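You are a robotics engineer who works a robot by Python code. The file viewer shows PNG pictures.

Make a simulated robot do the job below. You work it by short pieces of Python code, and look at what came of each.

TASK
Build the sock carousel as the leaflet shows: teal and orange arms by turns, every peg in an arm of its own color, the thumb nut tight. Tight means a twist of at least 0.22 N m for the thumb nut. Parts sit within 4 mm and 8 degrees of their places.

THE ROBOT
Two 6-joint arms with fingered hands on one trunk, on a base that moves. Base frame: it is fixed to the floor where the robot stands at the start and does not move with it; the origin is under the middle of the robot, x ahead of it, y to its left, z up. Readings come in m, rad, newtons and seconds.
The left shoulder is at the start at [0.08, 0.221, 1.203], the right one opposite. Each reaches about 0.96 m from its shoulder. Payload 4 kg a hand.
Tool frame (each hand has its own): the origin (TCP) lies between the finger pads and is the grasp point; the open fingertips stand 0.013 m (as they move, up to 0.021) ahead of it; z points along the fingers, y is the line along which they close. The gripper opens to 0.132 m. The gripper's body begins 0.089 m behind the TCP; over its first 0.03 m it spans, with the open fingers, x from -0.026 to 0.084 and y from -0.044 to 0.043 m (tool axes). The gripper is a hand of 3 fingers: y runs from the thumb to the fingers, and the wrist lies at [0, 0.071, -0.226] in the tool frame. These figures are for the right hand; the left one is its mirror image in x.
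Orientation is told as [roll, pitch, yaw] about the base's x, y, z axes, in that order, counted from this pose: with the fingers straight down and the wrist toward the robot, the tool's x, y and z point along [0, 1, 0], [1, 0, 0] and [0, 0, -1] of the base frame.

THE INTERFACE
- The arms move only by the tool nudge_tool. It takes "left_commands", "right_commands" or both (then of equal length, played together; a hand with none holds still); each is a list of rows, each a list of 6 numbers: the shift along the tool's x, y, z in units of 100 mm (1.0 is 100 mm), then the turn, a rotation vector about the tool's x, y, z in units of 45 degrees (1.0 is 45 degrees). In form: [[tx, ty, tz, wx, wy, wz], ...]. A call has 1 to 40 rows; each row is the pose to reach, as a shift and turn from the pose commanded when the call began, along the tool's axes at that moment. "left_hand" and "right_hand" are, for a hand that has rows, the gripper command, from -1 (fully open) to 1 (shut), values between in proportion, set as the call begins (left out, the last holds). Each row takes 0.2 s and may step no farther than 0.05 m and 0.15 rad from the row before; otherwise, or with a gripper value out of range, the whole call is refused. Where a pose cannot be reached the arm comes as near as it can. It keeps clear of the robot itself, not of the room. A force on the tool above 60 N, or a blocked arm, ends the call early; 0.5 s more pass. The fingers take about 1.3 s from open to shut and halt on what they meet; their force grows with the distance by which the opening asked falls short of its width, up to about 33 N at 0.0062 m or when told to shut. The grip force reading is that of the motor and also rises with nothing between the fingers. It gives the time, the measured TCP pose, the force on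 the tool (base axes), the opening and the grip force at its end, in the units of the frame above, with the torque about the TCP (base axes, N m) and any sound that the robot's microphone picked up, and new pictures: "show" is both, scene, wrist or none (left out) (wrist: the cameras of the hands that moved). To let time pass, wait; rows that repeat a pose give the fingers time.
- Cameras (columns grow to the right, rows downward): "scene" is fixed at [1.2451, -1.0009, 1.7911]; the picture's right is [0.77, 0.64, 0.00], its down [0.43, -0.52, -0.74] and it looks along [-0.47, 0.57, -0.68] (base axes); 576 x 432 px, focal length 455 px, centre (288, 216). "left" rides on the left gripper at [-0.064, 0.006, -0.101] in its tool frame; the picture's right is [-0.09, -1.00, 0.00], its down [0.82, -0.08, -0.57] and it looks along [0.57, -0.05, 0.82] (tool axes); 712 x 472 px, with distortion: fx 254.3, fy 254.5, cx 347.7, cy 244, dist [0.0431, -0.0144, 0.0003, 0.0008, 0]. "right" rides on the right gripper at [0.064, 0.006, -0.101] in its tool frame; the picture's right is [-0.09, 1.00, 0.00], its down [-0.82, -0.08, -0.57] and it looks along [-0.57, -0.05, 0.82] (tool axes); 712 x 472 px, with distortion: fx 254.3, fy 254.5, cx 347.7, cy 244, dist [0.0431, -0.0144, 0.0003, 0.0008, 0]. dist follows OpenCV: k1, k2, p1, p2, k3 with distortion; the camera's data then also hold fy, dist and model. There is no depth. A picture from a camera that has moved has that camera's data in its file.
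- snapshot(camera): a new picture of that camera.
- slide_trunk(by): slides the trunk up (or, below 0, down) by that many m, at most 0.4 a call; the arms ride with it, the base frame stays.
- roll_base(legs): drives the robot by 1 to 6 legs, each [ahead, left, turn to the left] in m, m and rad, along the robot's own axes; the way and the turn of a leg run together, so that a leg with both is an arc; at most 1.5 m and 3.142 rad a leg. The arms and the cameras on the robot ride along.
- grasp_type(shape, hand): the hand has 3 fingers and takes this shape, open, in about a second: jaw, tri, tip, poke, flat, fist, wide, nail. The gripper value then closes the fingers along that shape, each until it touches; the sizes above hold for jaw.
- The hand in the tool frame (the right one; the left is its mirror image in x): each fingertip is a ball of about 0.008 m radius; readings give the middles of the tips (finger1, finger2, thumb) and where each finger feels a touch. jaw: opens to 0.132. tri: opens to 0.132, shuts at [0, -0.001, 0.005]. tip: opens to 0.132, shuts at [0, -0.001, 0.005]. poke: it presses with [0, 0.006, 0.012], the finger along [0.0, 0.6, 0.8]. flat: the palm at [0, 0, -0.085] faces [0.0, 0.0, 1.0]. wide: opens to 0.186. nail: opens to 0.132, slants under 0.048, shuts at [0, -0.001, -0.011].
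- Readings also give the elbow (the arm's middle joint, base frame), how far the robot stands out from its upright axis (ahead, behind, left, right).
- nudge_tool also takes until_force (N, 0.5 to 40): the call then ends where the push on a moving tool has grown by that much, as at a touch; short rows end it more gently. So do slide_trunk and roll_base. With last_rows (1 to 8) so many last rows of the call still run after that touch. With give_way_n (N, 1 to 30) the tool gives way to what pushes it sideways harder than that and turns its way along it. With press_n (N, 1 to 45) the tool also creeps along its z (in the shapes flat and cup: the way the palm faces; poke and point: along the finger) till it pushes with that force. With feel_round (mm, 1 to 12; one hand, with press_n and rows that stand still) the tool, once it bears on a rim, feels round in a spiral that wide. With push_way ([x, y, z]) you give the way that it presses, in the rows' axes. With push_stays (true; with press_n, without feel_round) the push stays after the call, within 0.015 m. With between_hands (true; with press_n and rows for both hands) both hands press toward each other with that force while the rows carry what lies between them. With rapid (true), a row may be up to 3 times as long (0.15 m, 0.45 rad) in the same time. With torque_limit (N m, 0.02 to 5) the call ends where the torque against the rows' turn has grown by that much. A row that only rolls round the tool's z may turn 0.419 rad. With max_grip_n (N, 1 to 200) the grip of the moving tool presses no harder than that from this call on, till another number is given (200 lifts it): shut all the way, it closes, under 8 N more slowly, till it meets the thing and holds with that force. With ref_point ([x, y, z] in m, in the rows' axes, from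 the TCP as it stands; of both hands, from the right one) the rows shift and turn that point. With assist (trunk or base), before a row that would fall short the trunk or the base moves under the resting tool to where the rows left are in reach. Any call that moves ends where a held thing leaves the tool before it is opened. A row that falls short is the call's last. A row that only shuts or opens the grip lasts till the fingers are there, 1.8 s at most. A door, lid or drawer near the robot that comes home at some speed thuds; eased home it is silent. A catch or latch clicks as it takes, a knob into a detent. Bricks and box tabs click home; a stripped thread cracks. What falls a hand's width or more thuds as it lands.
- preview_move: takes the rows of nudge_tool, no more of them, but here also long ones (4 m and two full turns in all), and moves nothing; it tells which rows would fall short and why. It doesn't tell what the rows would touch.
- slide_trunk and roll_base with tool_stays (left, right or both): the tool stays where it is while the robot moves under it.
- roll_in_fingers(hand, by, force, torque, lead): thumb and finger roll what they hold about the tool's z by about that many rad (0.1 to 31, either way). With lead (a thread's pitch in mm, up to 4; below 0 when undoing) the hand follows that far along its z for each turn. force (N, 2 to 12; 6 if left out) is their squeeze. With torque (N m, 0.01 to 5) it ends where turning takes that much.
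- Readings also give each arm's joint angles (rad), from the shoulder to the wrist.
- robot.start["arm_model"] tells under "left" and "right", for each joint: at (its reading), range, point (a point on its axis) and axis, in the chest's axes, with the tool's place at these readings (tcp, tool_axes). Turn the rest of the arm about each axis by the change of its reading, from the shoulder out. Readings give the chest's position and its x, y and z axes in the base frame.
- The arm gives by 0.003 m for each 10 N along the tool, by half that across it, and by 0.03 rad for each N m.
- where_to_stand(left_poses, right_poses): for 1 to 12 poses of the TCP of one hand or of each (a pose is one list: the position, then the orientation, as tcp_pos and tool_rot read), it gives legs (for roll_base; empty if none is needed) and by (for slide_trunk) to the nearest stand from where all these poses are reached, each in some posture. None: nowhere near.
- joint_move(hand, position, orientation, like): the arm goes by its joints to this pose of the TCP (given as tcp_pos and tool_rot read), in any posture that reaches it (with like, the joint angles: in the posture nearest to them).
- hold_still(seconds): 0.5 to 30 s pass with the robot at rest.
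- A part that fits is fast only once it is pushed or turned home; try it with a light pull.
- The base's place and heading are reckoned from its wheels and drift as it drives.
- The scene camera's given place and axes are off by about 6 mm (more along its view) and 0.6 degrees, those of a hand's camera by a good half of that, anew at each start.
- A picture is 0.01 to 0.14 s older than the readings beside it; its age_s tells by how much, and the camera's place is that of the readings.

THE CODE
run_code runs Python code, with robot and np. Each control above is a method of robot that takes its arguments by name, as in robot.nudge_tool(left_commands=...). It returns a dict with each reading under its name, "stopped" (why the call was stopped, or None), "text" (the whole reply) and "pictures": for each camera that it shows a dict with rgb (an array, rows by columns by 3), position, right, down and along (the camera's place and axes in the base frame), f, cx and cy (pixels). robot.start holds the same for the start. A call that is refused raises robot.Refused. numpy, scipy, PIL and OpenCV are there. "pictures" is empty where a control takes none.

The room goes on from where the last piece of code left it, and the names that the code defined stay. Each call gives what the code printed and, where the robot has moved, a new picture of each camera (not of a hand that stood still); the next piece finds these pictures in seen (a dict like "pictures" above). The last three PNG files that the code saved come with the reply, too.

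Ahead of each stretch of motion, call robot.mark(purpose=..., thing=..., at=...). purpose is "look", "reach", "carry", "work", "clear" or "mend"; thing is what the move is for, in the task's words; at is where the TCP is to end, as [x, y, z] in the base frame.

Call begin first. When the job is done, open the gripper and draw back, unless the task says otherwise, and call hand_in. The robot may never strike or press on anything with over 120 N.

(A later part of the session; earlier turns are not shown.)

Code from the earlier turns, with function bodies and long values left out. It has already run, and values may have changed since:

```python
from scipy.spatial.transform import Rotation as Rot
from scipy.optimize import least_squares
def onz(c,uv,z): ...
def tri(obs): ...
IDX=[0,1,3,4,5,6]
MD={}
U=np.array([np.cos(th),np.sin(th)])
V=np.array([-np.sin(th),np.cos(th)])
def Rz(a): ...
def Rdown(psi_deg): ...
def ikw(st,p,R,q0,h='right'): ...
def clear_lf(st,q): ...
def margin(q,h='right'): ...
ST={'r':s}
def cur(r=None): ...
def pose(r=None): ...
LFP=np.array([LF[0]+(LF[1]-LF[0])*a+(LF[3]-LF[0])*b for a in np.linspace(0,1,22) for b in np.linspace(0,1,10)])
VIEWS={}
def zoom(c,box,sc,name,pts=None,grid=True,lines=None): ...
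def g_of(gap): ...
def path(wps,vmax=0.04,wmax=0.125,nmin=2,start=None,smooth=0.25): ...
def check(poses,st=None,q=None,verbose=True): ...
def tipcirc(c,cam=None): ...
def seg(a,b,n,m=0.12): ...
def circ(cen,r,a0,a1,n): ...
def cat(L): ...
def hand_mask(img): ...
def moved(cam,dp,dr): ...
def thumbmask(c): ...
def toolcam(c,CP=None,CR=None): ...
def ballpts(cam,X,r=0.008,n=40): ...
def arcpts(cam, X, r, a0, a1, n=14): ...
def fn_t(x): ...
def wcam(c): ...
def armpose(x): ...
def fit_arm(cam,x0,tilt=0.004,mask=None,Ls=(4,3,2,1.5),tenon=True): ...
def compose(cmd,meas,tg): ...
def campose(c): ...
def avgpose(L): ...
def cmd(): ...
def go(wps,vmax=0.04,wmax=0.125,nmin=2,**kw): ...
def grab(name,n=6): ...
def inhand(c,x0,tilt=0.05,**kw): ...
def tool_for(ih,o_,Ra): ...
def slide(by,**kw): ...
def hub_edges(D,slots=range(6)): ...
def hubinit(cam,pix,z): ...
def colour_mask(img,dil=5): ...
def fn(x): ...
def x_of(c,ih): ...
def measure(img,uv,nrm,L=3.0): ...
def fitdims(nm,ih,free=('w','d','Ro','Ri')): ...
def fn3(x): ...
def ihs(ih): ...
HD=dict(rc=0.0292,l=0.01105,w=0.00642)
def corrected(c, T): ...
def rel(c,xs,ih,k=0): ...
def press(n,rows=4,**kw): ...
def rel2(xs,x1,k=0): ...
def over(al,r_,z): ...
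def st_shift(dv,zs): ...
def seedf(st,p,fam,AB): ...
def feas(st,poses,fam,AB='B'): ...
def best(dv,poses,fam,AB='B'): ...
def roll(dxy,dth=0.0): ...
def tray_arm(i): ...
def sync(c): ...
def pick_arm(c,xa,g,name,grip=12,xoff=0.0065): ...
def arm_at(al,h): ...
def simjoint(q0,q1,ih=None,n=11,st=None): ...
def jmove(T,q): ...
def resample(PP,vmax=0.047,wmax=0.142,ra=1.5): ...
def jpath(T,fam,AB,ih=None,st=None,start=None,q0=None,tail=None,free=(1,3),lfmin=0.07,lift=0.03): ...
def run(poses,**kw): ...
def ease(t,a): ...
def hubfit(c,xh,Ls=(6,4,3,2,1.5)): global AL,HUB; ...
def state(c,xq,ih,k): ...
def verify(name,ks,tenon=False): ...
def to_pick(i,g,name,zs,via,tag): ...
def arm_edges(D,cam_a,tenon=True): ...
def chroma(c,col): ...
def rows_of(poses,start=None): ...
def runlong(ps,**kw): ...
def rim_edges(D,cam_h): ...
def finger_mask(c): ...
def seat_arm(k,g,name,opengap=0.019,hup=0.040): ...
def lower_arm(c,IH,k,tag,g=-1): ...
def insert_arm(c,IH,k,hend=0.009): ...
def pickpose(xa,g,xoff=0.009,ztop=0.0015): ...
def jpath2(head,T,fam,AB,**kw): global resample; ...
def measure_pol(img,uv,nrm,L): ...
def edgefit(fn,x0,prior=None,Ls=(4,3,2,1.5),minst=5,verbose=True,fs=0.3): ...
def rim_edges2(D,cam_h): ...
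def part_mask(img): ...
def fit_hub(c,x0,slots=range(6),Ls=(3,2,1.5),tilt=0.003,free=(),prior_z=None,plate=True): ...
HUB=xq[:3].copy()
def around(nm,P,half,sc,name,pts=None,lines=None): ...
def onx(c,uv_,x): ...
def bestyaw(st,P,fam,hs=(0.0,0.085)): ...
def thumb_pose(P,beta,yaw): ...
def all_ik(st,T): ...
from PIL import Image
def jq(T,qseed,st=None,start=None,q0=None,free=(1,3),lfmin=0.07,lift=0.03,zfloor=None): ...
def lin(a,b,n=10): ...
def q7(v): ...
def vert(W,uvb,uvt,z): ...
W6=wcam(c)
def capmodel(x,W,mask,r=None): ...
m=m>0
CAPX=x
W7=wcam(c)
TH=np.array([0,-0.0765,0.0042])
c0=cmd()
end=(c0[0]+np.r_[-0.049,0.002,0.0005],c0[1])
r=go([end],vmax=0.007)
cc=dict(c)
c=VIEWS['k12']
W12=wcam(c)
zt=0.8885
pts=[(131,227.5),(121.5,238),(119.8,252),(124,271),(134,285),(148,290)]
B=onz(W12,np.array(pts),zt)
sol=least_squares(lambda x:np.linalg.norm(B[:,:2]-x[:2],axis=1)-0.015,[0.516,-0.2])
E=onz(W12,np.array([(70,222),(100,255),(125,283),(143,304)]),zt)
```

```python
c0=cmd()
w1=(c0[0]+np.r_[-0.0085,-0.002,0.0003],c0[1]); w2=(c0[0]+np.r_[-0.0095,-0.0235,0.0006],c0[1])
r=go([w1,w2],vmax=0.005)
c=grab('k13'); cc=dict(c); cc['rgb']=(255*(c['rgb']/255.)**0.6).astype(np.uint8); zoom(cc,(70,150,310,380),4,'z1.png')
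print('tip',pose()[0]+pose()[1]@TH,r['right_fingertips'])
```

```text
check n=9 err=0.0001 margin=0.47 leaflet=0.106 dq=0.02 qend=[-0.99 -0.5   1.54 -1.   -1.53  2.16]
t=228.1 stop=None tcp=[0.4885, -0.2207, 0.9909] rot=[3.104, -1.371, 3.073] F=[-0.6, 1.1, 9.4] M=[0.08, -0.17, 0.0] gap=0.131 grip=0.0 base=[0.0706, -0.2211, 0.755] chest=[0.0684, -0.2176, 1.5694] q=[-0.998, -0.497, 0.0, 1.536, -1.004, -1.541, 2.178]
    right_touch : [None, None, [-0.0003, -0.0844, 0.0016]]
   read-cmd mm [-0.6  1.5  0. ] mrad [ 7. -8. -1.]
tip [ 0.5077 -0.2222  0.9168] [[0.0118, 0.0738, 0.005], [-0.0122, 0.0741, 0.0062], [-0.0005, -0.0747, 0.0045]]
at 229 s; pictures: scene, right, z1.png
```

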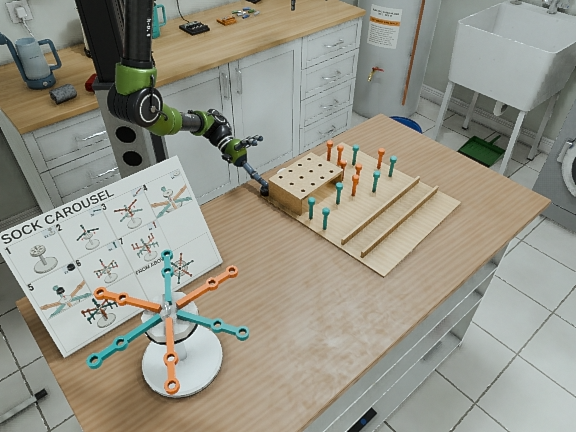

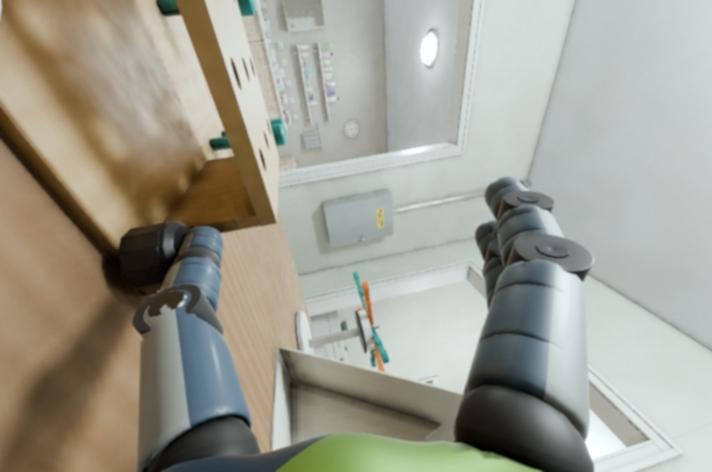

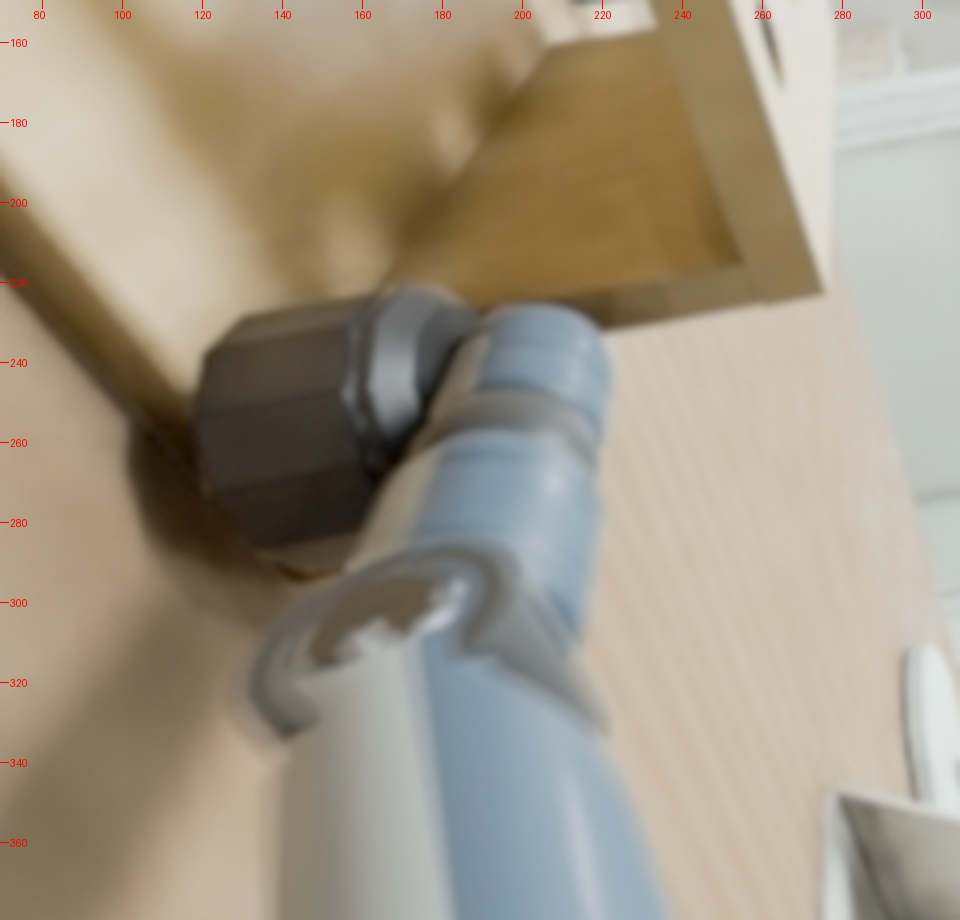

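```python
c=VIEWS['k13']; c['tcp']=avgpose([c['read'],campose(c)]); W13=wcam(c)
pts=[(131,228),(120.5,238.5),(118,255),(122,274),(133,288),(147,293)]
B=onz(W13,np.array(pts),zt); print(B.round(4))
sol=least_squares(lambda x:np.linalg.norm(B[:,:2]-x[:2],axis=1)-0.015,[0.51,-0.22]); print('nut',sol.x,sol.fun.round(4))
E=onz(W13,np.array([(70,188),(100,228),(117,251)]),zt); print('edge',E.round(4))
print('corner',tri([(W12,(285.3,261.5)),(W13,(275.3,222.5)),(W7,(281,304.5))]))
NUT=np.r_[sol.x,0.911]
Rc_=Rot.from_rotvec([CAPX[3],CAPX[4],0]).as_matrix(); print('cap normal',Rc_[:,2])
st=cur()
for psi in (-93,):
    Tg=(CAPX[:3]+Rc_[:,2]*0.006,Rc_@Rdown(psi))
    for h in (0,0.03,0.06,0.1):
        T=(Tg[0]+Rc_[:,2]*h,Tg[1]); q,e=ikw(st,*T,q7(np.array([0.15,-0.35,1.8,0.62,-1.07,2.03]))); print(h,q[IDX].round(2),round(e,4),round(margin(q),2),round(clear_lf(st,q),2))
    for h in (0,0.05,0.1):
        T=(np.r_[NUT[:2],0.908+h],Rdown(psi)); q,e=ikw(st,*T,q7(np.array([0.15,-0.35,1.8,0.62,-1.07,2.03]))); print('nut',h,q[IDX].round(2),round(e,4),round(margin(q),2),round(clear_lf(st,q),2))
sh=st[0]+st[1]@MD['right']['pt'][1]; az=np.degrees(np.arctan2(HUB[1]-sh[1],HUB[0]-sh[0])); print(sh,az)
for zs in (1.57,1.52):
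  st2=st_shift(0,zs)
  for psi in range(-230,-100,10):
    out=[]
    for h in (0.026,0.09):
        P=HUB+[0,0,h]; q,e=ikw(st2,P,Rdown(psi),seedf(st2,P,-1,'B')); out.append('%s e=%.3f m=%.2f lf=%.3f'%(q[IDX].round(2),e,margin(q),clear_lf(st2,q)))
    print(zs,psi,*out)
```

```text
[[ 0.5139 -0.2118  0.8885]
 [ 0.5042 -0.2108  0.8885]
 [ 0.4967 -0.2143  0.8885]
 [ 0.4911 -0.2208  0.8885]
 [ 0.49   -0.2293  0.8885]
 [ 0.4938 -0.2377  0.8885]]
nut [ 0.5051 -0.2259] [ 0.0016  0.0002 -0.0006 -0.0001  0.0004  0.0013]
edge [[ 0.5017 -0.1838  0.8885]
 [ 0.4994 -0.2012  0.8885]
 [ 0.4978 -0.2129  0.8885]]
corner (array([ 0.5263, -0.2316,  0.9532]), [array([ 0., -0.]), array([ 1. , -0.4]), array([-1.1,  0.7])])
cap normal [-0.2002  0.0301  0.9793]
0 [ 0.01 -0.4   1.82  0.45 -0.85  2.09] 0.0 0.74 0.17
0.03 [-0.01 -0.42  1.93  0.41 -0.91  2.16] 0.0 0.64 0.17
0.06 [-0.03 -0.44  2.03  0.38 -0.98  2.22] 0.0 0.54 0.17
0.1 [-0.06 -0.46  2.15  0.33 -1.07  2.3 ] 0.0 0.41 0.18
nut 0 [ 0.63 -0.4   1.85  0.7  -1.37  1.64] 0.0 0.64 0.11
nut 0.05 [ 0.63 -0.42  2.02  0.69 -1.48  1.73] 0.0 0.53 0.11
nut 0.1 [ 0.63 -0.42  2.16  0.68 -1.59  1.82] 0.0 0.4 0.12
[ 0.2765 -0.3263  1.5698] -42.481110113445624
1.57 -230 [ 1.48  0.55  1.24 -0.11 -1.1   3.  ] e=0.094 m=0.00 lf=0.048 [ 1.48  0.58  1.37 -0.1  -1.26  3.  ] e=0.088 m=0.00 lf=0.059
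1.57 -220 [ 1.51  0.54  1.26  0.03 -1.09  3.  ] e=0.027 m=0.00 lf=0.044 [ 1.5   0.57  1.38  0.03 -1.26  3.  ] e=0.029 m=0.00 lf=0.056
1.57 -210 [ 1.53  0.54  1.25  0.17 -1.11  2.87] e=0.000 m=0.13 lf=0.045 [ 1.53  0.58  1.38  0.16 -1.27  2.9 ] e=0.000 m=0.10 lf=0.057
1.57 -200 [ 1.55  0.55  1.23  0.3  -1.15  2.67] e=0.000 m=0.32 lf=0.048 [ 1.55  0.59  1.36  0.29 -1.31  2.72] e=0.000 m=0.28 lf=0.060
1.57 -190 [ 1.57  0.57  1.19  0.42 -1.2   2.47] e=0.000 m=0.30 lf=0.052 [ 1.57  0.61  1.33  0.4  -1.36  2.54] e=0.000 m=0.30 lf=0.064
1.57 -180 [ 1.58  0.6   1.15  0.51 -1.27  2.28] e=0.000 m=0.29 lf=0.058 [ 1.58  0.63  1.28  0.5  -1.42  2.37] e=0.000 m=0.29 lf=0.070
1.57 -170 [ 1.59  0.63  1.09  0.59 -1.35  2.11] e=0.000 m=0.27 lf=0.066 [ 1.59  0.66  1.23  0.58 -1.49  2.2 ] e=0.000 m=0.27 lf=0.077
1.57 -160 [ 1.6   0.67  1.02  0.65 -1.43  1.94] e=0.000 m=0.26 lf=0.075 [ 1.6   0.69  1.17  0.64 -1.57  2.04] e=0.000 m=0.26 lf=0.086
1.57 -150 [ 1.61  0.72  0.94  0.68 -1.51  1.78] e=0.000 m=0.26 lf=0.088 [ 1.61  0.73  1.1   0.68 -1.65  1.89] e=0.000 m=0.26 lf=0.097
1.57 -140 [ 1.61  0.77  0.85  0.7  -1.59  1.62] e=0.000 m=0.26 lf=0.102 [ 1.61  0.77  1.02  0.71 -1.73  1.73] e=0.000 m=0.26 lf=0.110
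1.57 -130 [ 1.61  0.83  0.74  0.69 -1.67  1.45] e=0.000 m=0.26 lf=0.120 [ 1.61  0.82  0.94  0.71 -1.81  1.57] e=0.000 m=0.19 lf=0.125
1.57 -120 [ 1.61  0.9   0.6   0.66 -1.72  1.28] e=0.000 m=0.26 lf=0.141 [ 1.61  0.87  0.84  0.69 -1.89  1.41] e=0.000 m=0.12 lf=0.142
1.57 -110 [ 1.6   1.    0.4   0.61 -1.74  1.08] e=0.000 m=0.26 lf=0.169 [ 1.6   0.93  0.73  0.65 -1.95  1.24] e=0.000 m=0.06 lf=0.160
1.52 -230 [ 1.48  0.57  1.35 -0.1  -1.23  3.  ] e=0.090 m=0.00 lf=0.007 [ 1.48  0.63  1.45 -0.1  -1.38  3.  ] e=0.085 m=0.00 lf=0.020
1.52 -220 [ 1.5   0.56  1.36  0.03 -1.22  3.  ] e=0.028 m=0.00 lf=0.004 [ 1.5   0.62  1.46  0.03 -1.38  3.  ] e=0.030 m=0.00 lf=0.017
1.52 -210 [ 1.53  0.57  1.35  0.16 -1.24  2.9 ] e=0.000 m=0.10 lf=0.005 [ 1.53  0.62  1.45  0.16 -1.39  2.92] e=0.000 m=0.08 lf=0.018
1.52 -200 [ 1.55  0.58  1.33  0.29 -1.27  2.71] e=0.000 m=0.29 lf=0.008 [ 1.55  0.63  1.43  0.28 -1.42  2.75] e=0.000 m=0.25 lf=0.021
1.52 -190 [ 1.57  0.6   1.3   0.4  -1.32  2.52] e=0.000 m=0.30 lf=0.011 [ 1.57  0.65  1.4   0.39 -1.46  2.58] e=0.000 m=0.30 lf=0.025
1.52 -180 [ 1.58  0.62  1.26  0.5  -1.39  2.35] e=0.000 m=0.29 lf=0.018 [ 1.58  0.67  1.36  0.49 -1.52  2.42] e=0.000 m=0.29 lf=0.031
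1.52 -170 [ 1.59  0.65  1.21  0.58 -1.46  2.18] e=0.000 m=0.27 lf=0.025 [ 1.59  0.7   1.31  0.57 -1.59  2.27] e=0.000 m=0.27 lf=0.038
1.52 -160 [ 1.6   0.69  1.14  0.64 -1.54  2.02] e=0.000 m=0.26 lf=0.034 [ 1.6   0.73  1.25  0.64 -1.66  2.11] e=0.000 m=0.26 lf=0.047
1.52 -150 [ 1.61  0.73  1.07  0.68 -1.62  1.87] e=0.000 m=0.26 lf=0.045 [ 1.61  0.77  1.19  0.69 -1.74  1.96] e=0.000 m=0.26 lf=0.058
1.52 -140 [ 1.61  0.77  0.99  0.7  -1.7   1.71] e=0.000 m=0.26 lf=0.059 [ 1.61  0.81  1.11  0.72 -1.82  1.81] e=0.000 m=0.18 lf=0.071
1.52 -130 [ 1.61  0.82  0.9   0.71 -1.78  1.55] e=0.000 m=0.22 lf=0.075 [ 1.61  0.85  1.03  0.74 -1.9   1.66] e=0.000 m=0.10 lf=0.084
1.52 -120 [ 1.61  0.87  0.8   0.69 -1.86  1.38] e=0.000 m=0.15 lf=0.093 [ 1.6   0.89  0.95  0.73 -1.98  1.5 ] e=0.000 m=0.02 lf=0.100
1.52 -110 [ 1.6   0.93  0.69  0.64 -1.92  1.21] e=0.000 m=0.09 lf=0.113 [ 1.6   0.94  0.86  0.69 -2.01  1.33] e=0.018 m=0.00 lf=0.117
at 229 s; pictures: none, as the robot has not moved
```

```python
def hand_spheres(gap):
    t=np.clip(gap/0.132,0,1); yt=0.0085+gap/2
    J=np.array([[yt,0.0045],[0.027+(0.067-0.027)*t,-0.015-0.006*t],[0.042+(0.057-0.042)*t,-0.040-0.008*t],[0.035,-0.085]]); Rr=np.array([0.0085,0.0095,0.013,0.017])
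    S=[]
    for x,sg in ((0,-1),(0.012,1),(-0.012,1)):
        for i in range(3):
            for u in np.linspace(0,1,4,endpoint=False):
                y,z=J[i]+(J[i+1]-J[i])*u; S.append([x,sg*y,z,Rr[i]+(Rr[i+1]-Rr[i])*u])
    S+=[[0,0,-0.125,0.044],[0,0.02,-0.16,0.044],[0.064,0.006,-0.11,0.022],[0.04,0.006,-0.125,0.022]]
    return np.array(S)
def dbox(P,cen,half,yaw):
    q=np.abs((P-cen)@Rz(np.radians(yaw)))-half
    return np.linalg.norm(np.maximum(q,0),axis=1)+np.minimum(q.max(1),0)
def dcyl(P,xy_,r,z0,z1):
    q=np.c_[np.linalg.norm(P[:,:2]-np.array(xy_)[:2],axis=1)-r,np.abs(P[:,2]-(z0+z1)/2)-(z1-z0)/2]
    return np.linalg.norm(np.maximum(q,0),axis=1)+np.minimum(q.max(1),0)
PEG0={'o':[(0.545,0.055),(0.589,0.053),(0.699,0.124),(0.643,-0.009),(0.691,0.005),(0.713,-0.045)],'t':[(0.624,0.089),(0.751,0.111),(0.752,0.010),(0.698,-0.108),(0.676,-0.213),(0.733,-0.222)]}
PEGS={k+str(i):np.array(p)+[0.012,-0.016] for k in PEG0 for i,p in enumerate(PEG0[k])}
OB={'table':lambda P:dbox(P,np.r_[0.94*U+(-0.3)*V,0.381],np.array([0.5,1.0,0.5]),-9),
    'rack':lambda P:dbox(P,np.array([0.596,-0.1415,0.92]),np.array([0.066,0.094,0.033]),-3.2),
    'tray':lambda P:dbox(P,np.array([0.76,-0.05,0.88]),np.array([0.252,0.206,0.0085]),-3.2),
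    'nut':lambda P:dcyl(P,NUT,0.016,0.8885,0.911),
    'cap':lambda P:dcyl(P,CAPX,0.029,0.881,0.899)}
for k in PEGS: OB[k]=(lambda k:lambda P:np.minimum(dcyl(P,PEGS[k],0.006,0.888,0.95),dcyl(P,PEGS[k],0.010,0.948,0.964)))(k)
def hclear(T,gap,skip=(),extra=None):
    S=hand_spheres(gap)
    if extra is not None: S=np.r_[S,extra]
    P=T[0]+S[:,:3]@T[1].T
    d={k:(f(P)-S[:,3]).min() for k,f in OB.items() if k not in skip}; return sorted(d.items(),key=lambda kv:kv[1])
def pclear(ps,gaps,skip=(),extra=None,verbose=True):
    out=[]
    for i,T in enumerate(ps):
        b=min((hclear(T,g,skip,extra)[0] for g in gaps),key=lambda kv:kv[1]); out.append(b)
    if verbose: print(' '.join('%d:%s %.0f'%(i,k,v*1e3) for i,(k,v) in enumerate(out)))
    return out
c0=cmd(); nrm=Rc_[:,2]
w1=(c0[0]+[-0.001,0,0.016],c0[1]); w2=(c0[0]+[-0.02,0.01,0.05],c0[1])
HC=(CAPX[:3]+nrm*0.05,Rc_@Rdown(-93))
PP,qs=jq(HC,q7(np.array([-0.03,-0.44,2.03,0.38,-0.98,2.22])),start=w2,lift=0.03,free=(0,1,3))
ps=resample(lin(c0,w1)+lin(w1,w2)+PP,vmax=0.03,ra=2.5)
print(len(ps)); pclear(ps,(0.132,0.078)); print([p.round(3).tolist() for p,R in ps])
print(robot.preview_move(right_commands=rows_of(ps))['text'])
```

```text
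jq bump [ 0.04  0.01  0.32 -0.   -0.    0.03] lf 0.090 margin 0.30 qb [-0.02 -0.43  1.97  0.39 -0.94  2.19]
19
0:nut 5 1:rack 14 2:rack 30 3:rack 38 4:rack 45 5:rack 52 6:rack 59 7:rack 64 8:rack 69 9:rack 72 10:rack 73 11:rack 71 12:rack 66 13:rack 59 14:rack 43 15:rack 30 16:rack 25 17:rack 28 18:rack 29
[[0.489, -0.222, 0.997], [0.484, -0.22, 1.014], [0.471, -0.213, 1.038], [0.469, -0.208, 1.039], [0.469, -0.201, 1.038], [0.469, -0.193, 1.038], [0.469, -0.184, 1.038], [0.469, -0.174, 1.039], [0.47, -0.164, 1.04], [0.472, -0.154, 1.039], [0.474, -0.144, 1.034], [0.476, -0.135, 1.026], [0.478, -0.128, 1.014], [0.479, -0.122, 0.999], [0.479, -0.118, 0.983], [0.48, -0.114, 0.967], [0.48, -0.112, 0.954], [0.481, -0.111, 0.946], [0.482, -0.11, 0.943]]
every row is in reach
right fingertips at the last pose, as now bent (base frame): [[0.49, -0.185, 0.94], [0.467, -0.183, 0.935], [0.486, -0.035, 0.936]]
at 229 s; pictures: scene
```

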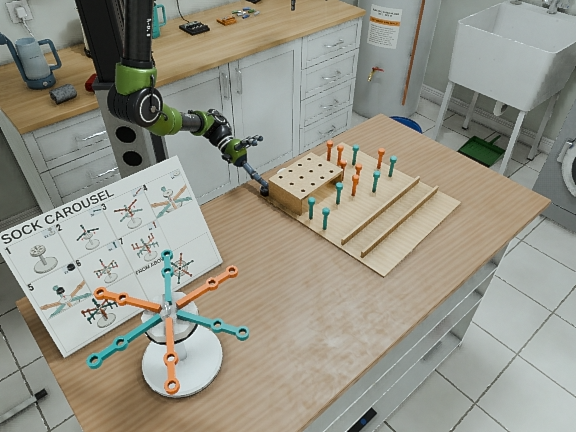

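```python
robot.mark(purpose='reach',thing='cap',at=[float(v) for v in CAPX[:3]+nrm*0.004])
r=run(ps,gap=0.078)
c=grab('k14'); Image.fromarray(c['rgb']).resize((1424,944),Image.LANCZOS).save('z1.png')
print(r['right_fingertips'])
```

```text
check n=19 err=0.0001 margin=0.31 leaflet=0.091 dq=0.11 qend=[-0.02 -0.43  1.98  0.39 -0.94  2.19]
t=233.2 stop=None tcp=[0.4815, -0.1093, 0.9417] rot=[0.2, -0.018, -1.624] F=[0.2, 1.1, 0.8] M=[-0.01, -0.02, -0.02] gap=0.0784 grip=0.1 base=[0.0706, -0.2211, 0.755] chest=[0.0701, -0.2172, 1.5699] q=[-0.019, -0.442, 0.0, 1.976, 0.396, -0.932, 2.185]
   read-cmd mm [-0.1  0.9 -1.7] mrad [2. 3. 1.]
[[0.0113, 0.0473, 0.0051], [-0.0124, 0.0457, 0.0068], [0.0004, -0.0479, 0.003]]
at 233 s; pictures: scene, right, z1.png
```

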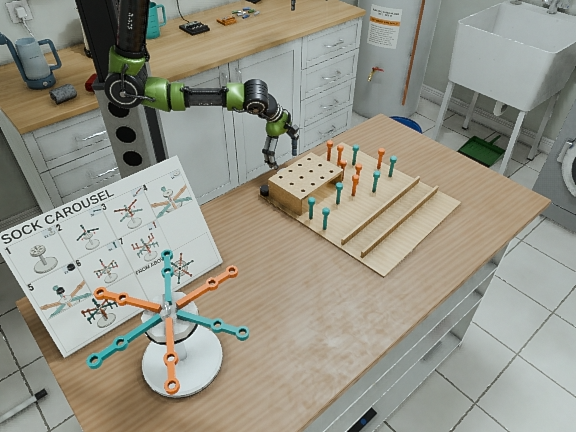

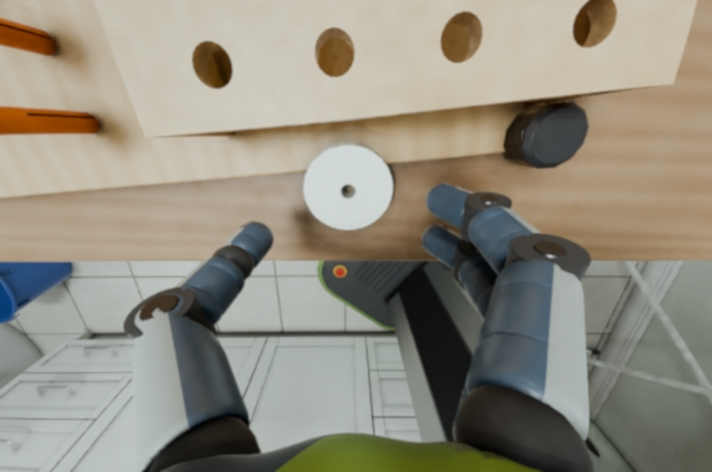

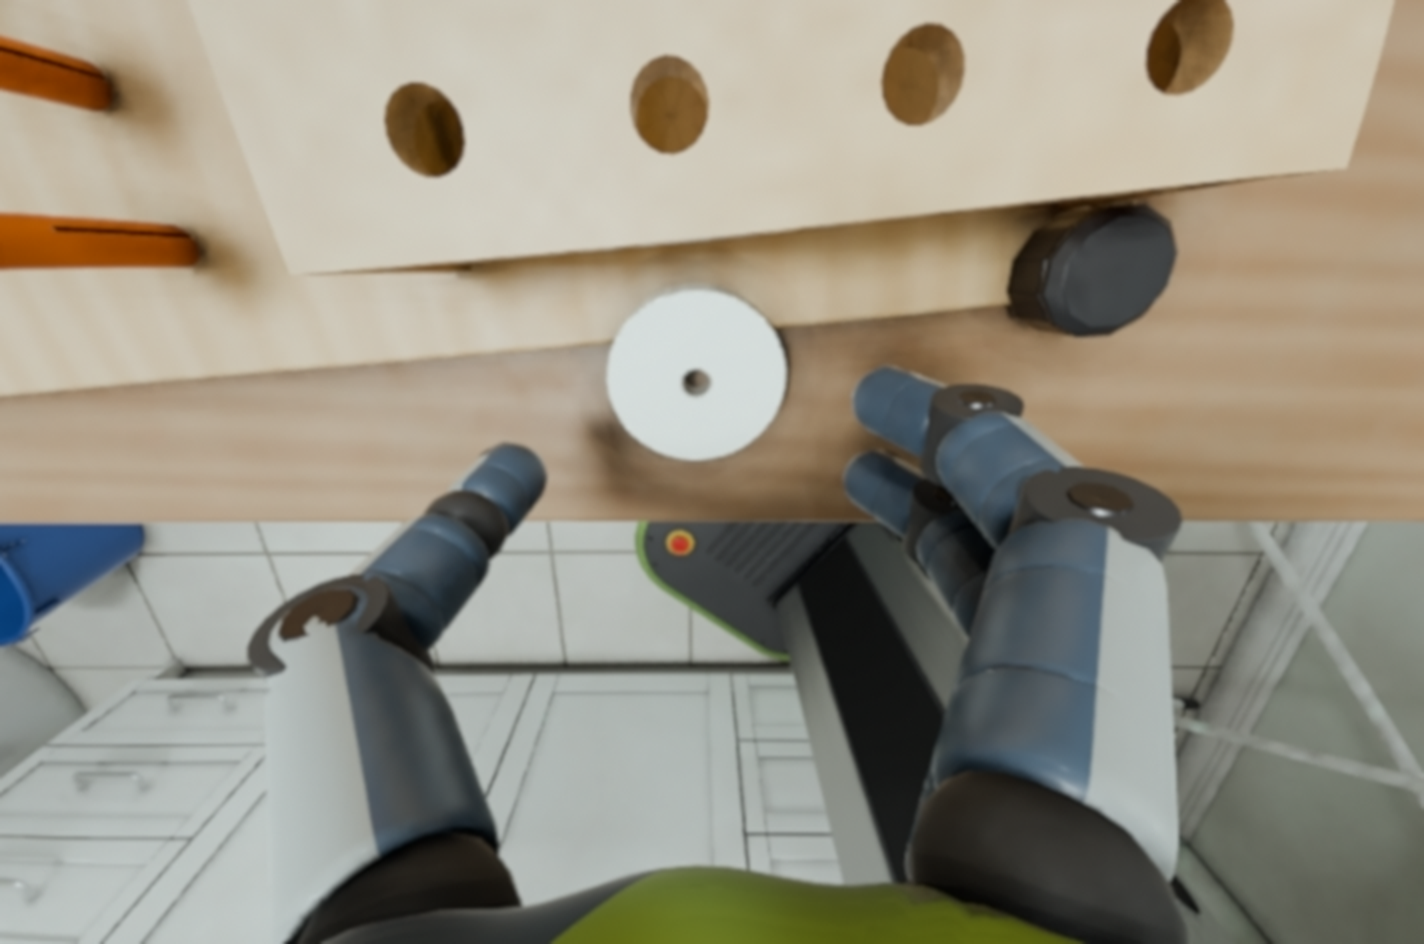

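```python
c=VIEWS['k14']; sync(c); W14=wcam(c)
x=edgefit(lambda x:capmodel(x,W14,None),CAPX,prior=lambda x:np.r_[(x[5]-0.0283)/0.00001,(x[6]-0.008)/0.001],Ls=(6,4,3,2)); print(x.round(4))
x2=edgefit(lambda x:capmodel(x,W14,None)+capmodel(x,W6,m),x,prior=lambda x:np.r_[(x[6]-0.008)/0.001],Ls=(4,3,2)); print(x2.round(4))
x3=edgefit(lambda x:capmodel(x,W14,None),x,prior=lambda x:np.r_[(x[5]-0.028)/0.00001,(x[6]-0.008)/0.001],Ls=(3,2)); print(x3.round(4))
zoom(c,(290,130,410,245),8,'z1.png',pts=ST['used'])
print('tray edge',onz(W14,(395,163.5),0.8885),onz(W14,(302,171.5),0.8885),onz(W14,(500,153),0.8885))
print('rack',onz(W14,(146,137),0.953),onz(W14,(673.5,84),0.953))
print('nut',onz(W14,(557,134.5),0.911))
```

```text
sync [ 0.   1.  -1.6]
fit n=72 med=0.07 in=1.00
[ 0.4935 -0.1108  0.8963 -0.011  -0.196   0.0283  0.008 ]
fit n=110 med=0.12 in=0.80
[ 0.4931 -0.1107  0.8943 -0.0141 -0.1972  0.0286  0.008 ]
fit n=72 med=0.07 in=1.00
[ 0.4938 -0.1108  0.898  -0.011  -0.196   0.028   0.008 ]
tray edge [ 0.505  -0.143   0.8885] [ 0.5088 -0.0831  0.8885] [ 0.5013 -0.2077  0.8885]
rack [ 0.5358 -0.0402  0.953 ] [ 0.5252 -0.2299  0.953 ]
nut [ 0.5094 -0.2235  0.911 ]
at 233 s; pictures: z1.png
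```

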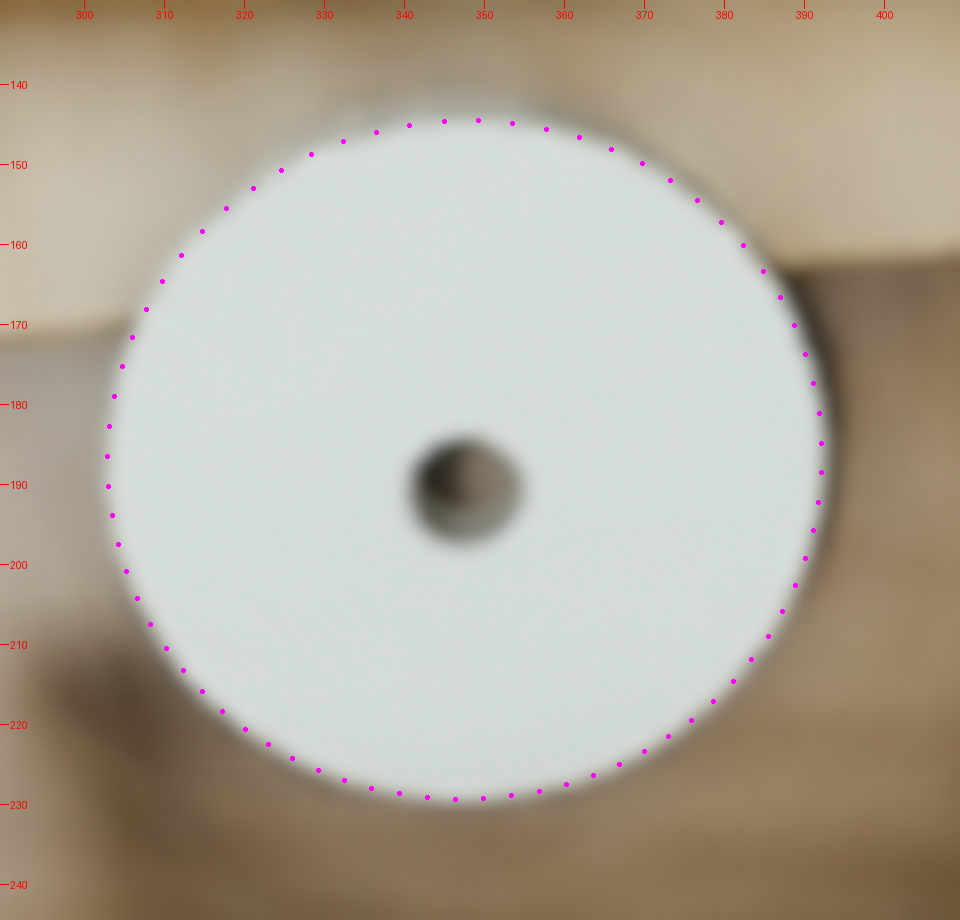

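```python
CAPX=np.r_[0.4934,-0.1108,0.8948,-0.012,-0.197,0.0284,0.008]
Rc_=Rot.from_rotvec([CAPX[3],CAPX[4],0]).as_matrix(); nrm=Rc_[:,2]
e0=np.array([0.5050,-0.143]); e1=np.array([0.5088,-0.0831]); en=np.array([e1[1]-e0[1],-(e1[0]-e0[0])]); en/=np.linalg.norm(en)
def floorclear(P,r=0.008):
    dx=(P[:2]-e0)@en; dz=P[2]-0.8885
    dt=np.hypot(max(0,-dx),max(0,dz)) if (dx<0 or dz>0) else -1
    return min(dt-r,P[2]-0.881-r)
tips_open=np.array(ST['r']['right_fingertips']); tips_shut=tips_open.copy(); tips_shut[:2,1]=0.0345; tips_shut[2,1]=-0.0365
for psi in (-93,-98,-103,-108):
  for rl in (0,0.035):
    for tl in (0,0.05):
        R=Rc_@Rdown(psi)@Rot.from_rotvec([-rl,0,0]).as_matrix()@Rot.from_rotvec([0,-tl,0]).as_matrix()
        # lowest height with 0 clearance
        for h in np.arange(0.012,-0.004,-0.0001):
            p=CAPX[:3]+nrm*h
            fc=[floorclear(p+R@t) for t in np.r_[tips_open,tips_shut]]
            if min(fc)<0: break
        print(psi,rl,tl,'h %.4f'%h,'tips rel. top',[round(float((p+R@t-CAPX[:3])@nrm*1e3),1) for t in tips_shut],'clear',np.round(np.array(fc)*1e3,1))
```

```text
-93 0 0 h 0.0042 tips rel. top [-0.9, -2.6, 1.2] clear [-0.1  0.9  7.  -0.1  0.9  7. ]
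-93 0 0.05 h 0.0048 tips rel. top [-0.9, -1.4, 1.8] clear [-0.   2.   7.5  0.   2.   7.5]
-93 0.035 0 h 0.0030 tips rel. top [-0.9, -2.6, -1.3] clear [ 0.4  1.3  4.2 -0.   0.9  4.6]
-93 0.035 0.05 h 0.0035 tips rel. top [-0.9, -1.5, -0.8] clear [ 0.3  2.3  4.6 -0.1  1.9  5. ]
-98 0 0 h 0.0040 tips rel. top [-1.1, -2.8, 1.0] clear [ 0.9 -0.1  4.7  0.5  0.1  5.3]
-98 0 0.05 h 0.0038 tips rel. top [-1.9, -2.4, 0.8] clear [ 0.4  0.3  4.7 -0.1  0.5  5.3]
-98 0.035 0 h 0.0026 tips rel. top [-1.3, -3.0, -1.7] clear [ 1.1  0.1  2.6  0.3 -0.1  3.5]
-98 0.035 0.05 h 0.0026 tips rel. top [-1.8, -2.4, -1.7] clear [ 0.8  0.7  2.7 -0.1  0.5  3.6]
-103 0 0 h 0.0048 tips rel. top [-0.3, -2.0, 1.8] clear [ 4.2 -0.   3.4  2.8  0.3  4.1]
-103 0 0.05 h 0.0042 tips rel. top [-1.5, -2.0, 1.2] clear [ 3.6 -0.1  2.8  2.1  0.3  3.7]
-103 0.035 0 h 0.0032 tips rel. top [-0.7, -2.4, -1.1] clear [ 4.2 -0.   0.4  2.5 -0.1  1.7]
-103 0.035 0.05 h 0.0027 tips rel. top [-1.7, -2.3, -1.6] clear [ 3.7  0.   0.   1.9 -0.   1.4]
-108 0 0 h 0.0055 tips rel. top [0.4, -1.3, 2.5] clear [ 6.  -0.1  3.4  5.4  0.5  3.7]
-108 0 0.05 h 0.0050 tips rel. top [-0.7, -1.2, 2.0] clear [ 4.9 -0.   2.9  4.9  0.5  3.2]
-108 0.035 0 h 0.0039 tips rel. top [0.0, -1.7, -0.4] clear [ 6.1 -0.1  0.1  5.2  0.1  0.9]
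-108 0.035 0.05 h 0.0038 tips rel. top [-0.6, -1.2, -0.5] clear [ 5.4  0.4 -0.   4.9  0.5  0.8]
at 233 s; pictures: none, as the robot has not moved
```

```python
R=Rc_@Rdown(-99)@Rot.from_rotvec([-0.035,0,0]).as_matrix()@Rot.from_rotvec([0,-0.04,0]).as_matrix()
off=R@np.array([0,0.001,0])
r=go([(CAPX[:3]+off+nrm*0.009,R)],vmax=0.015,wmax=0.05)
r=go([(CAPX[:3]+off+nrm*0.0015,R)],vmax=0.0016,until_force=2.5)
c=grab('k15'); Image.fromarray(c['rgb']).resize((1424,944),Image.LANCZOS).save('z1.png')
ct=toolcam(c); Rt=c['tcp'][1].T@Rc_; x0=np.r_[c['tcp'][1].T@(CAPX[:3]-c['tcp'][0])]
print('expected in tool',x0)
W=wcam(c); x=edgefit(lambda x:capmodel(x,W,hand_mask(c['rgb'])),CAPX,prior=lambda x:np.r_[(x[5]-0.0284)/0.00001,(x[6]-0.008)/0.001],Ls=(6,4,3,2)); print(x.round(4),'in tool',c['tcp'][1].T@(x[:3]-c['tcp'][0]))
```

```text
check n=5 err=0.0000 margin=0.61 leaflet=0.171 dq=0.05 qend=[ 0.02 -0.39  1.83  0.41 -0.85  2.24]
t=234.7 stop=None tcp=[0.491, -0.1135, 0.9029] rot=[0.158, -0.018, -1.737] F=[-0.1, -0.2, 0.0] M=[-0.02, -0.02, 0.03] gap=0.0784 grip=0.2 base=[0.0706, -0.2211, 0.755] chest=[0.0702, -0.217, 1.5699] q=[0.016, -0.396, 0.0, 1.838, 0.401, -0.843, 2.243]
   read-cmd mm [-0.5 -1.8 -0.7] mrad [-3. -1. -4.]
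check n=7 err=0.0000 margin=0.73 leaflet=0.171 dq=0.01 qend=[ 0.02 -0.38  1.81  0.42 -0.83  2.22]
t=236.4 stop=None tcp=[0.4922, -0.1122, 0.8952] rot=[0.158, -0.018, -1.737] F=[-0.3, 0.3, 0.8] M=[-0.07, 0.0, 0.0] gap=0.0784 grip=0.1 base=[0.0706, -0.2211, 0.755] chest=[0.0702, -0.2171, 1.5699] q=[0.017, -0.389, 0.0, 1.812, 0.41, -0.829, 2.231]
    right_touch : [None, [-0.0154, 0.0481, 0.015], None]
   read-cmd mm [-0.7 -0.4 -1.1] mrad [-3. -1. -4.]
expected in tool [ 0.0001 -0.0011  0.0015]
fit n=72 med=0.13 in=0.99
[ 0.4945 -0.1107  0.895  -0.0089 -0.192   0.0284  0.008 ] in tool [ 0.0012 -0.0013  0.0014]
at 236 s; pictures: scene, right, z1.png
```

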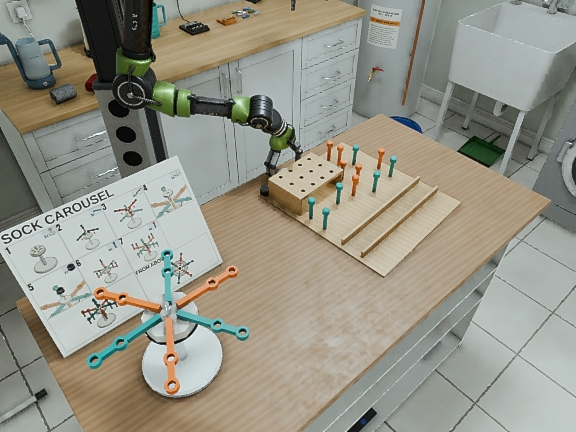

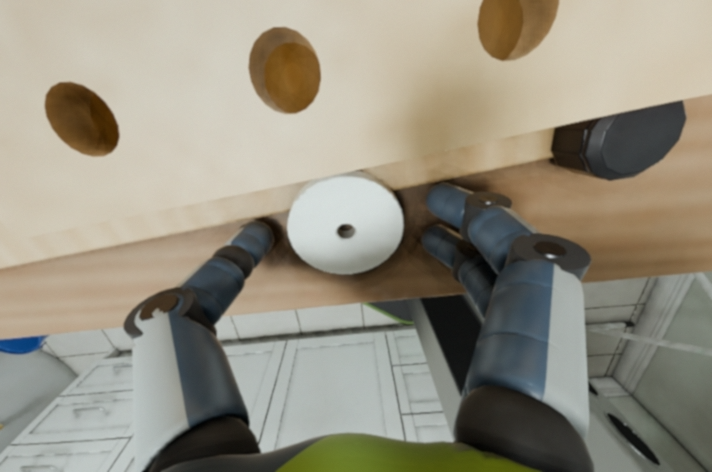

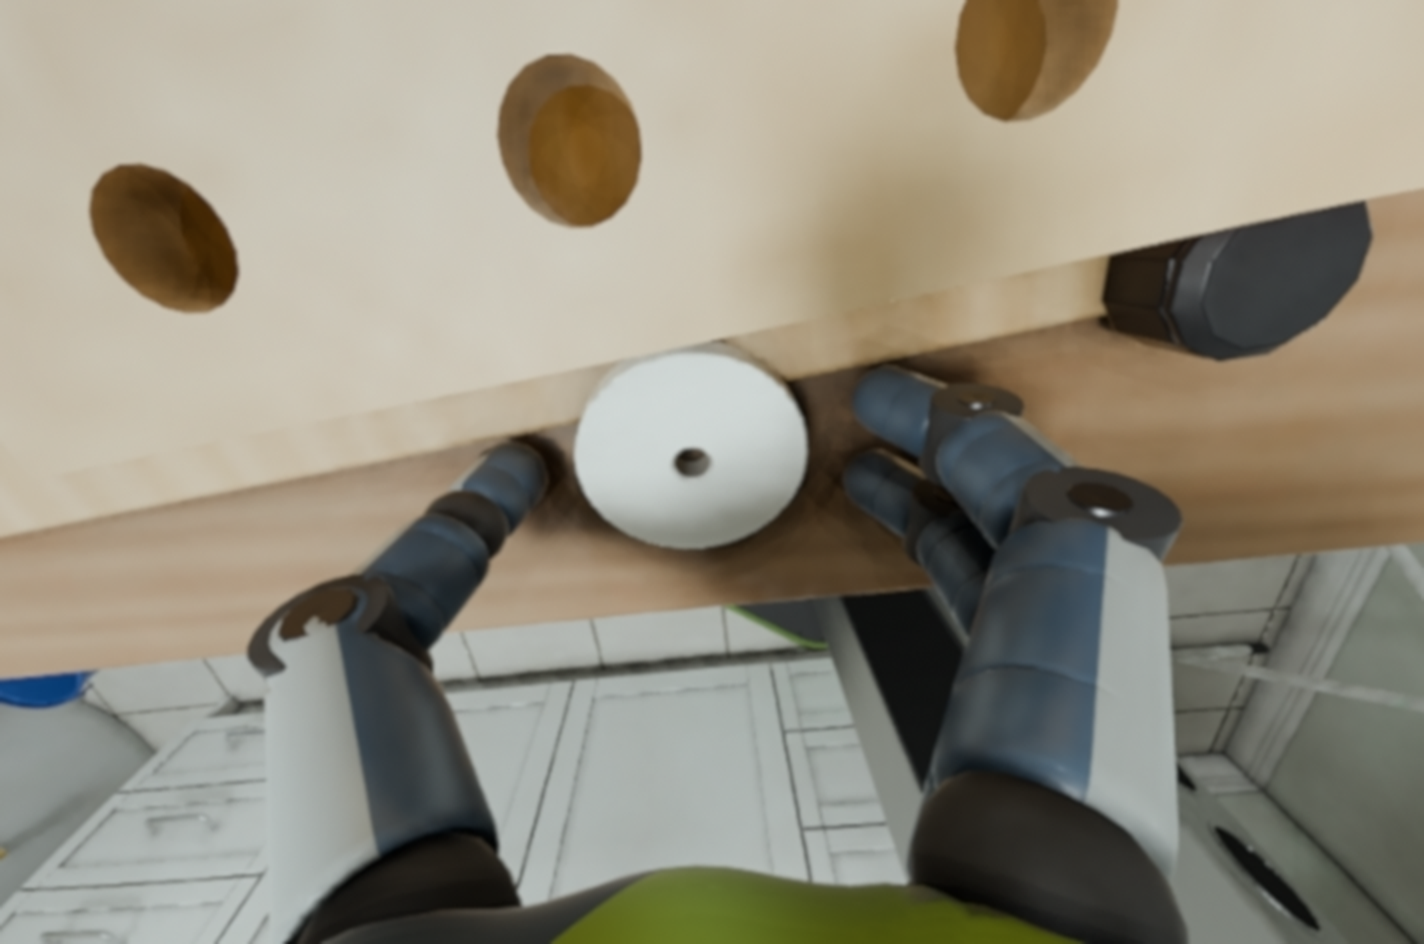

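```python
r=run([cmd()]*2,hand=1,max_grip_n=8)
c=grab('k16'); zoom(c,(230,150,470,310),5,'z1.png')
print(r['right_fingertips'])
W=wcam(c); x=edgefit(lambda x:capmodel(x,W,hand_mask(c['rgb'])),x,prior=lambda x:np.r_[(x[5]-0.0284)/0.00001,(x[6]-0.008)/0.001],Ls=(6,4,3,2)); print(x.round(4),'in tool',c['tcp'][1].T@(x[:3]-c['tcp'][0]))
```

```text
check n=2 err=0.0000 margin=0.76 leaflet=0.171 dq=0.01 qend=[ 0.02 -0.38  1.81  0.42 -0.83  2.22]
t=238.4 stop=None tcp=[0.4923, -0.1122, 0.8952] rot=[0.158, -0.02, -1.737] F=[-1.2, -1.1, -0.4] M=[-0.04, 0.02, 0.01] gap=0.0503 grip=8.6 base=[0.0706, -0.2211, 0.755] chest=[0.0701, -0.2171, 1.5699] q=[0.017, -0.387, 0.0, 1.812, 0.408, -0.829, 2.232]
    left_mean force : [0.05, -0.1, -0.04]
    right_mean force : [-0.2, -0.21, 0.97]
    right_touch : [[0.0105, 0.0288, 0.0057], [-0.0122, 0.0297, 0.0063], [-0.0008, -0.0253, 0.0038]]
   read-cmd mm [-0.6 -0.4 -1.1] mrad [-5. -1. -4.]
[[0.0124, 0.0339, 0.0051], [-0.0116, 0.0344, 0.0052], [0.0006, -0.0333, 0.0038]]
fit n=57 med=0.10 in=0.98
[ 0.4929 -0.1135  0.8951 -0.0024 -0.175   0.0284  0.008 ] in tool [0.     0.0017 0.0013]
at 238 s; pictures: scene, right, z1.png
```

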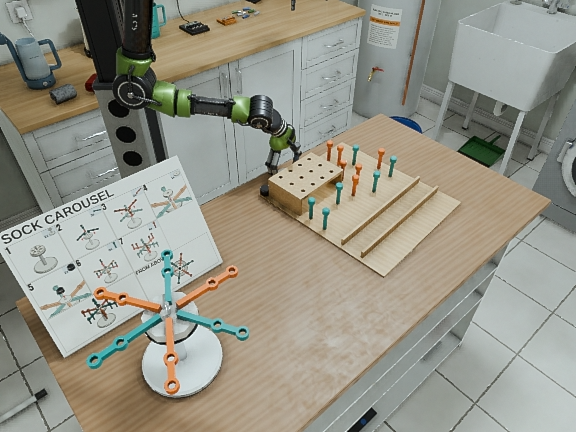

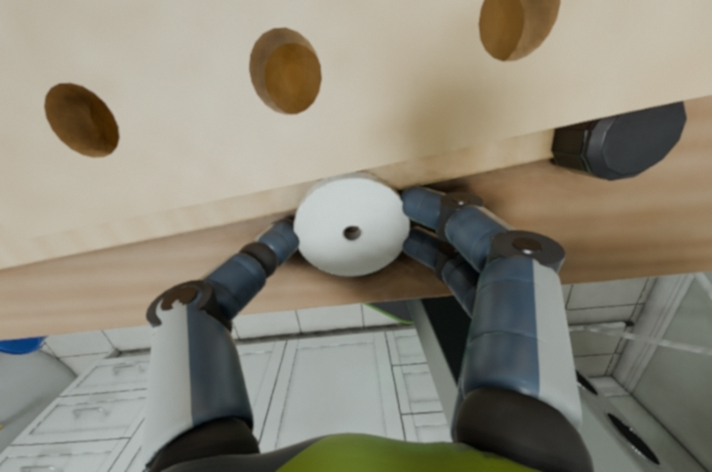

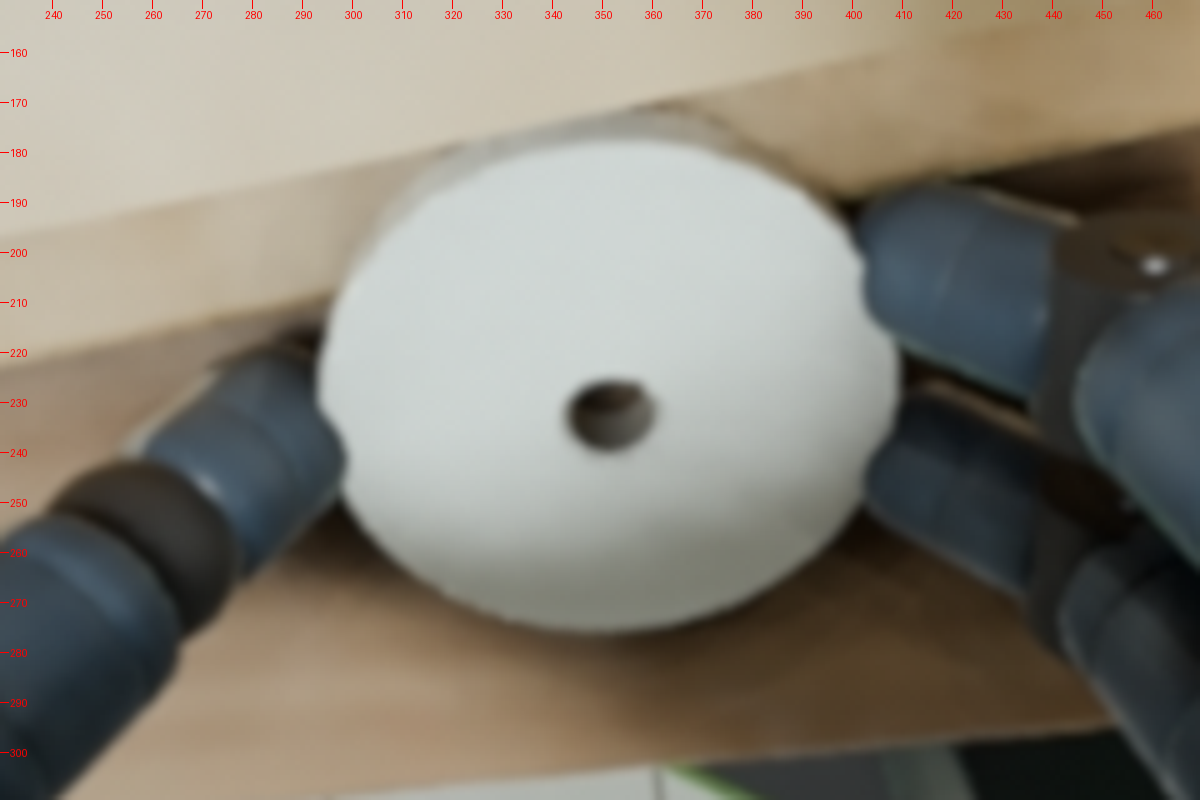

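```python
OB['leaf']=lambda P:np.min(np.linalg.norm(P[:,None]-LFP[None],axis=2),axis=1)-0.012
OB['car']=lambda P:np.minimum(dcyl(P,HUB,0.163,1.05,1.067),dcyl(P,HUB,0.005,1.05,1.086))
OB.pop('cap')
c0=cmd(); w1=(c0[0]+nrm*0.07+[-0.004,0,0],c0[1])
H1=(HUB+[0,0,0.145],Rdown(-157))
PP,qs=jq(H1,q7(np.array([1.6,0.69,1.17,0.64,-1.57,2.04])),start=w1,lift=0.05,free=(1,3),lfmin=0.08)
ps=resample(lin(c0,w1)+PP,vmax=0.045,ra=3)
print(len(ps)); pclear(ps,(0.05,),extra=np.array([[0,0,0.005,0.029]])); print([p.round(3).tolist() for p,R in ps])
check(ps)
print(robot.preview_move(right_commands=rows_of(ps))['text'])
print(HD)
```

```text
jq bump [ 0.13  0.12 -0.05  0.08] lf 0.072 margin 0.26 qb [ 1.61  0.74  1.24  0.66 -1.7   2.08]
27
0:tray -13 1:tray 7 2:rack 25 3:rack 3 4:rack 14 5:rack 33 6:rack 51 7:t3 64 8:t3 74 9:t3 96 10:t5 105 11:t5 119 12:t5 141 13:t5 168 14:t5 198 15:car 204 16:car 174 17:car 146 18:car 123 19:car 103 20:car 89 21:car 88 22:car 91 23:car 91 24:car 80 25:car 78 26:car 78
[[0.491, -0.112, 0.903], [0.486, -0.111, 0.925], [0.477, -0.111, 0.96], [0.51, -0.105, 0.982], [0.549, -0.104, 1.001], [0.588, -0.108, 1.02], [0.627, -0.118, 1.038], [0.665, -0.132, 1.055], [0.701, -0.151, 1.071], [0.736, -0.174, 1.085], [0.768, -0.201, 1.098], [0.797, -0.232, 1.11], [0.823, -0.265, 1.122], [0.844, -0.302, 1.132], [0.862, -0.341, 1.143], [0.874, -0.382, 1.152], [0.881, -0.424, 1.161], [0.883, -0.468, 1.168], [0.879, -0.511, 1.175], [0.87, -0.553, 1.181], [0.856, -0.595, 1.186], [0.838, -0.634, 1.189], [0.816, -0.672, 1.192], [0.79, -0.707, 1.195], [0.766, -0.735, 1.197], [0.751, -0.751, 1.198], [0.746, -0.756, 1.198]]
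check n=27 err=0.0001 margin=0.26 leaflet=0.072 dq=0.12 qend=[ 1.61  0.74  1.24  0.66 -1.7   2.08]
every row is in reach
right fingertips at the last pose, as now bent (base frame): [[0.719, -0.781, 1.194], [0.709, -0.759, 1.194], [0.776, -0.744, 1.195]]
{'rc': 0.0292, 'l': 0.01105, 'w': 0.00642, 'ra': 0.0503, 'rv': 0.0533, 'H': 0.02, 'Rp': 0.05425, 'Hp': 0.024}
at 238 s; pictures: scene
```

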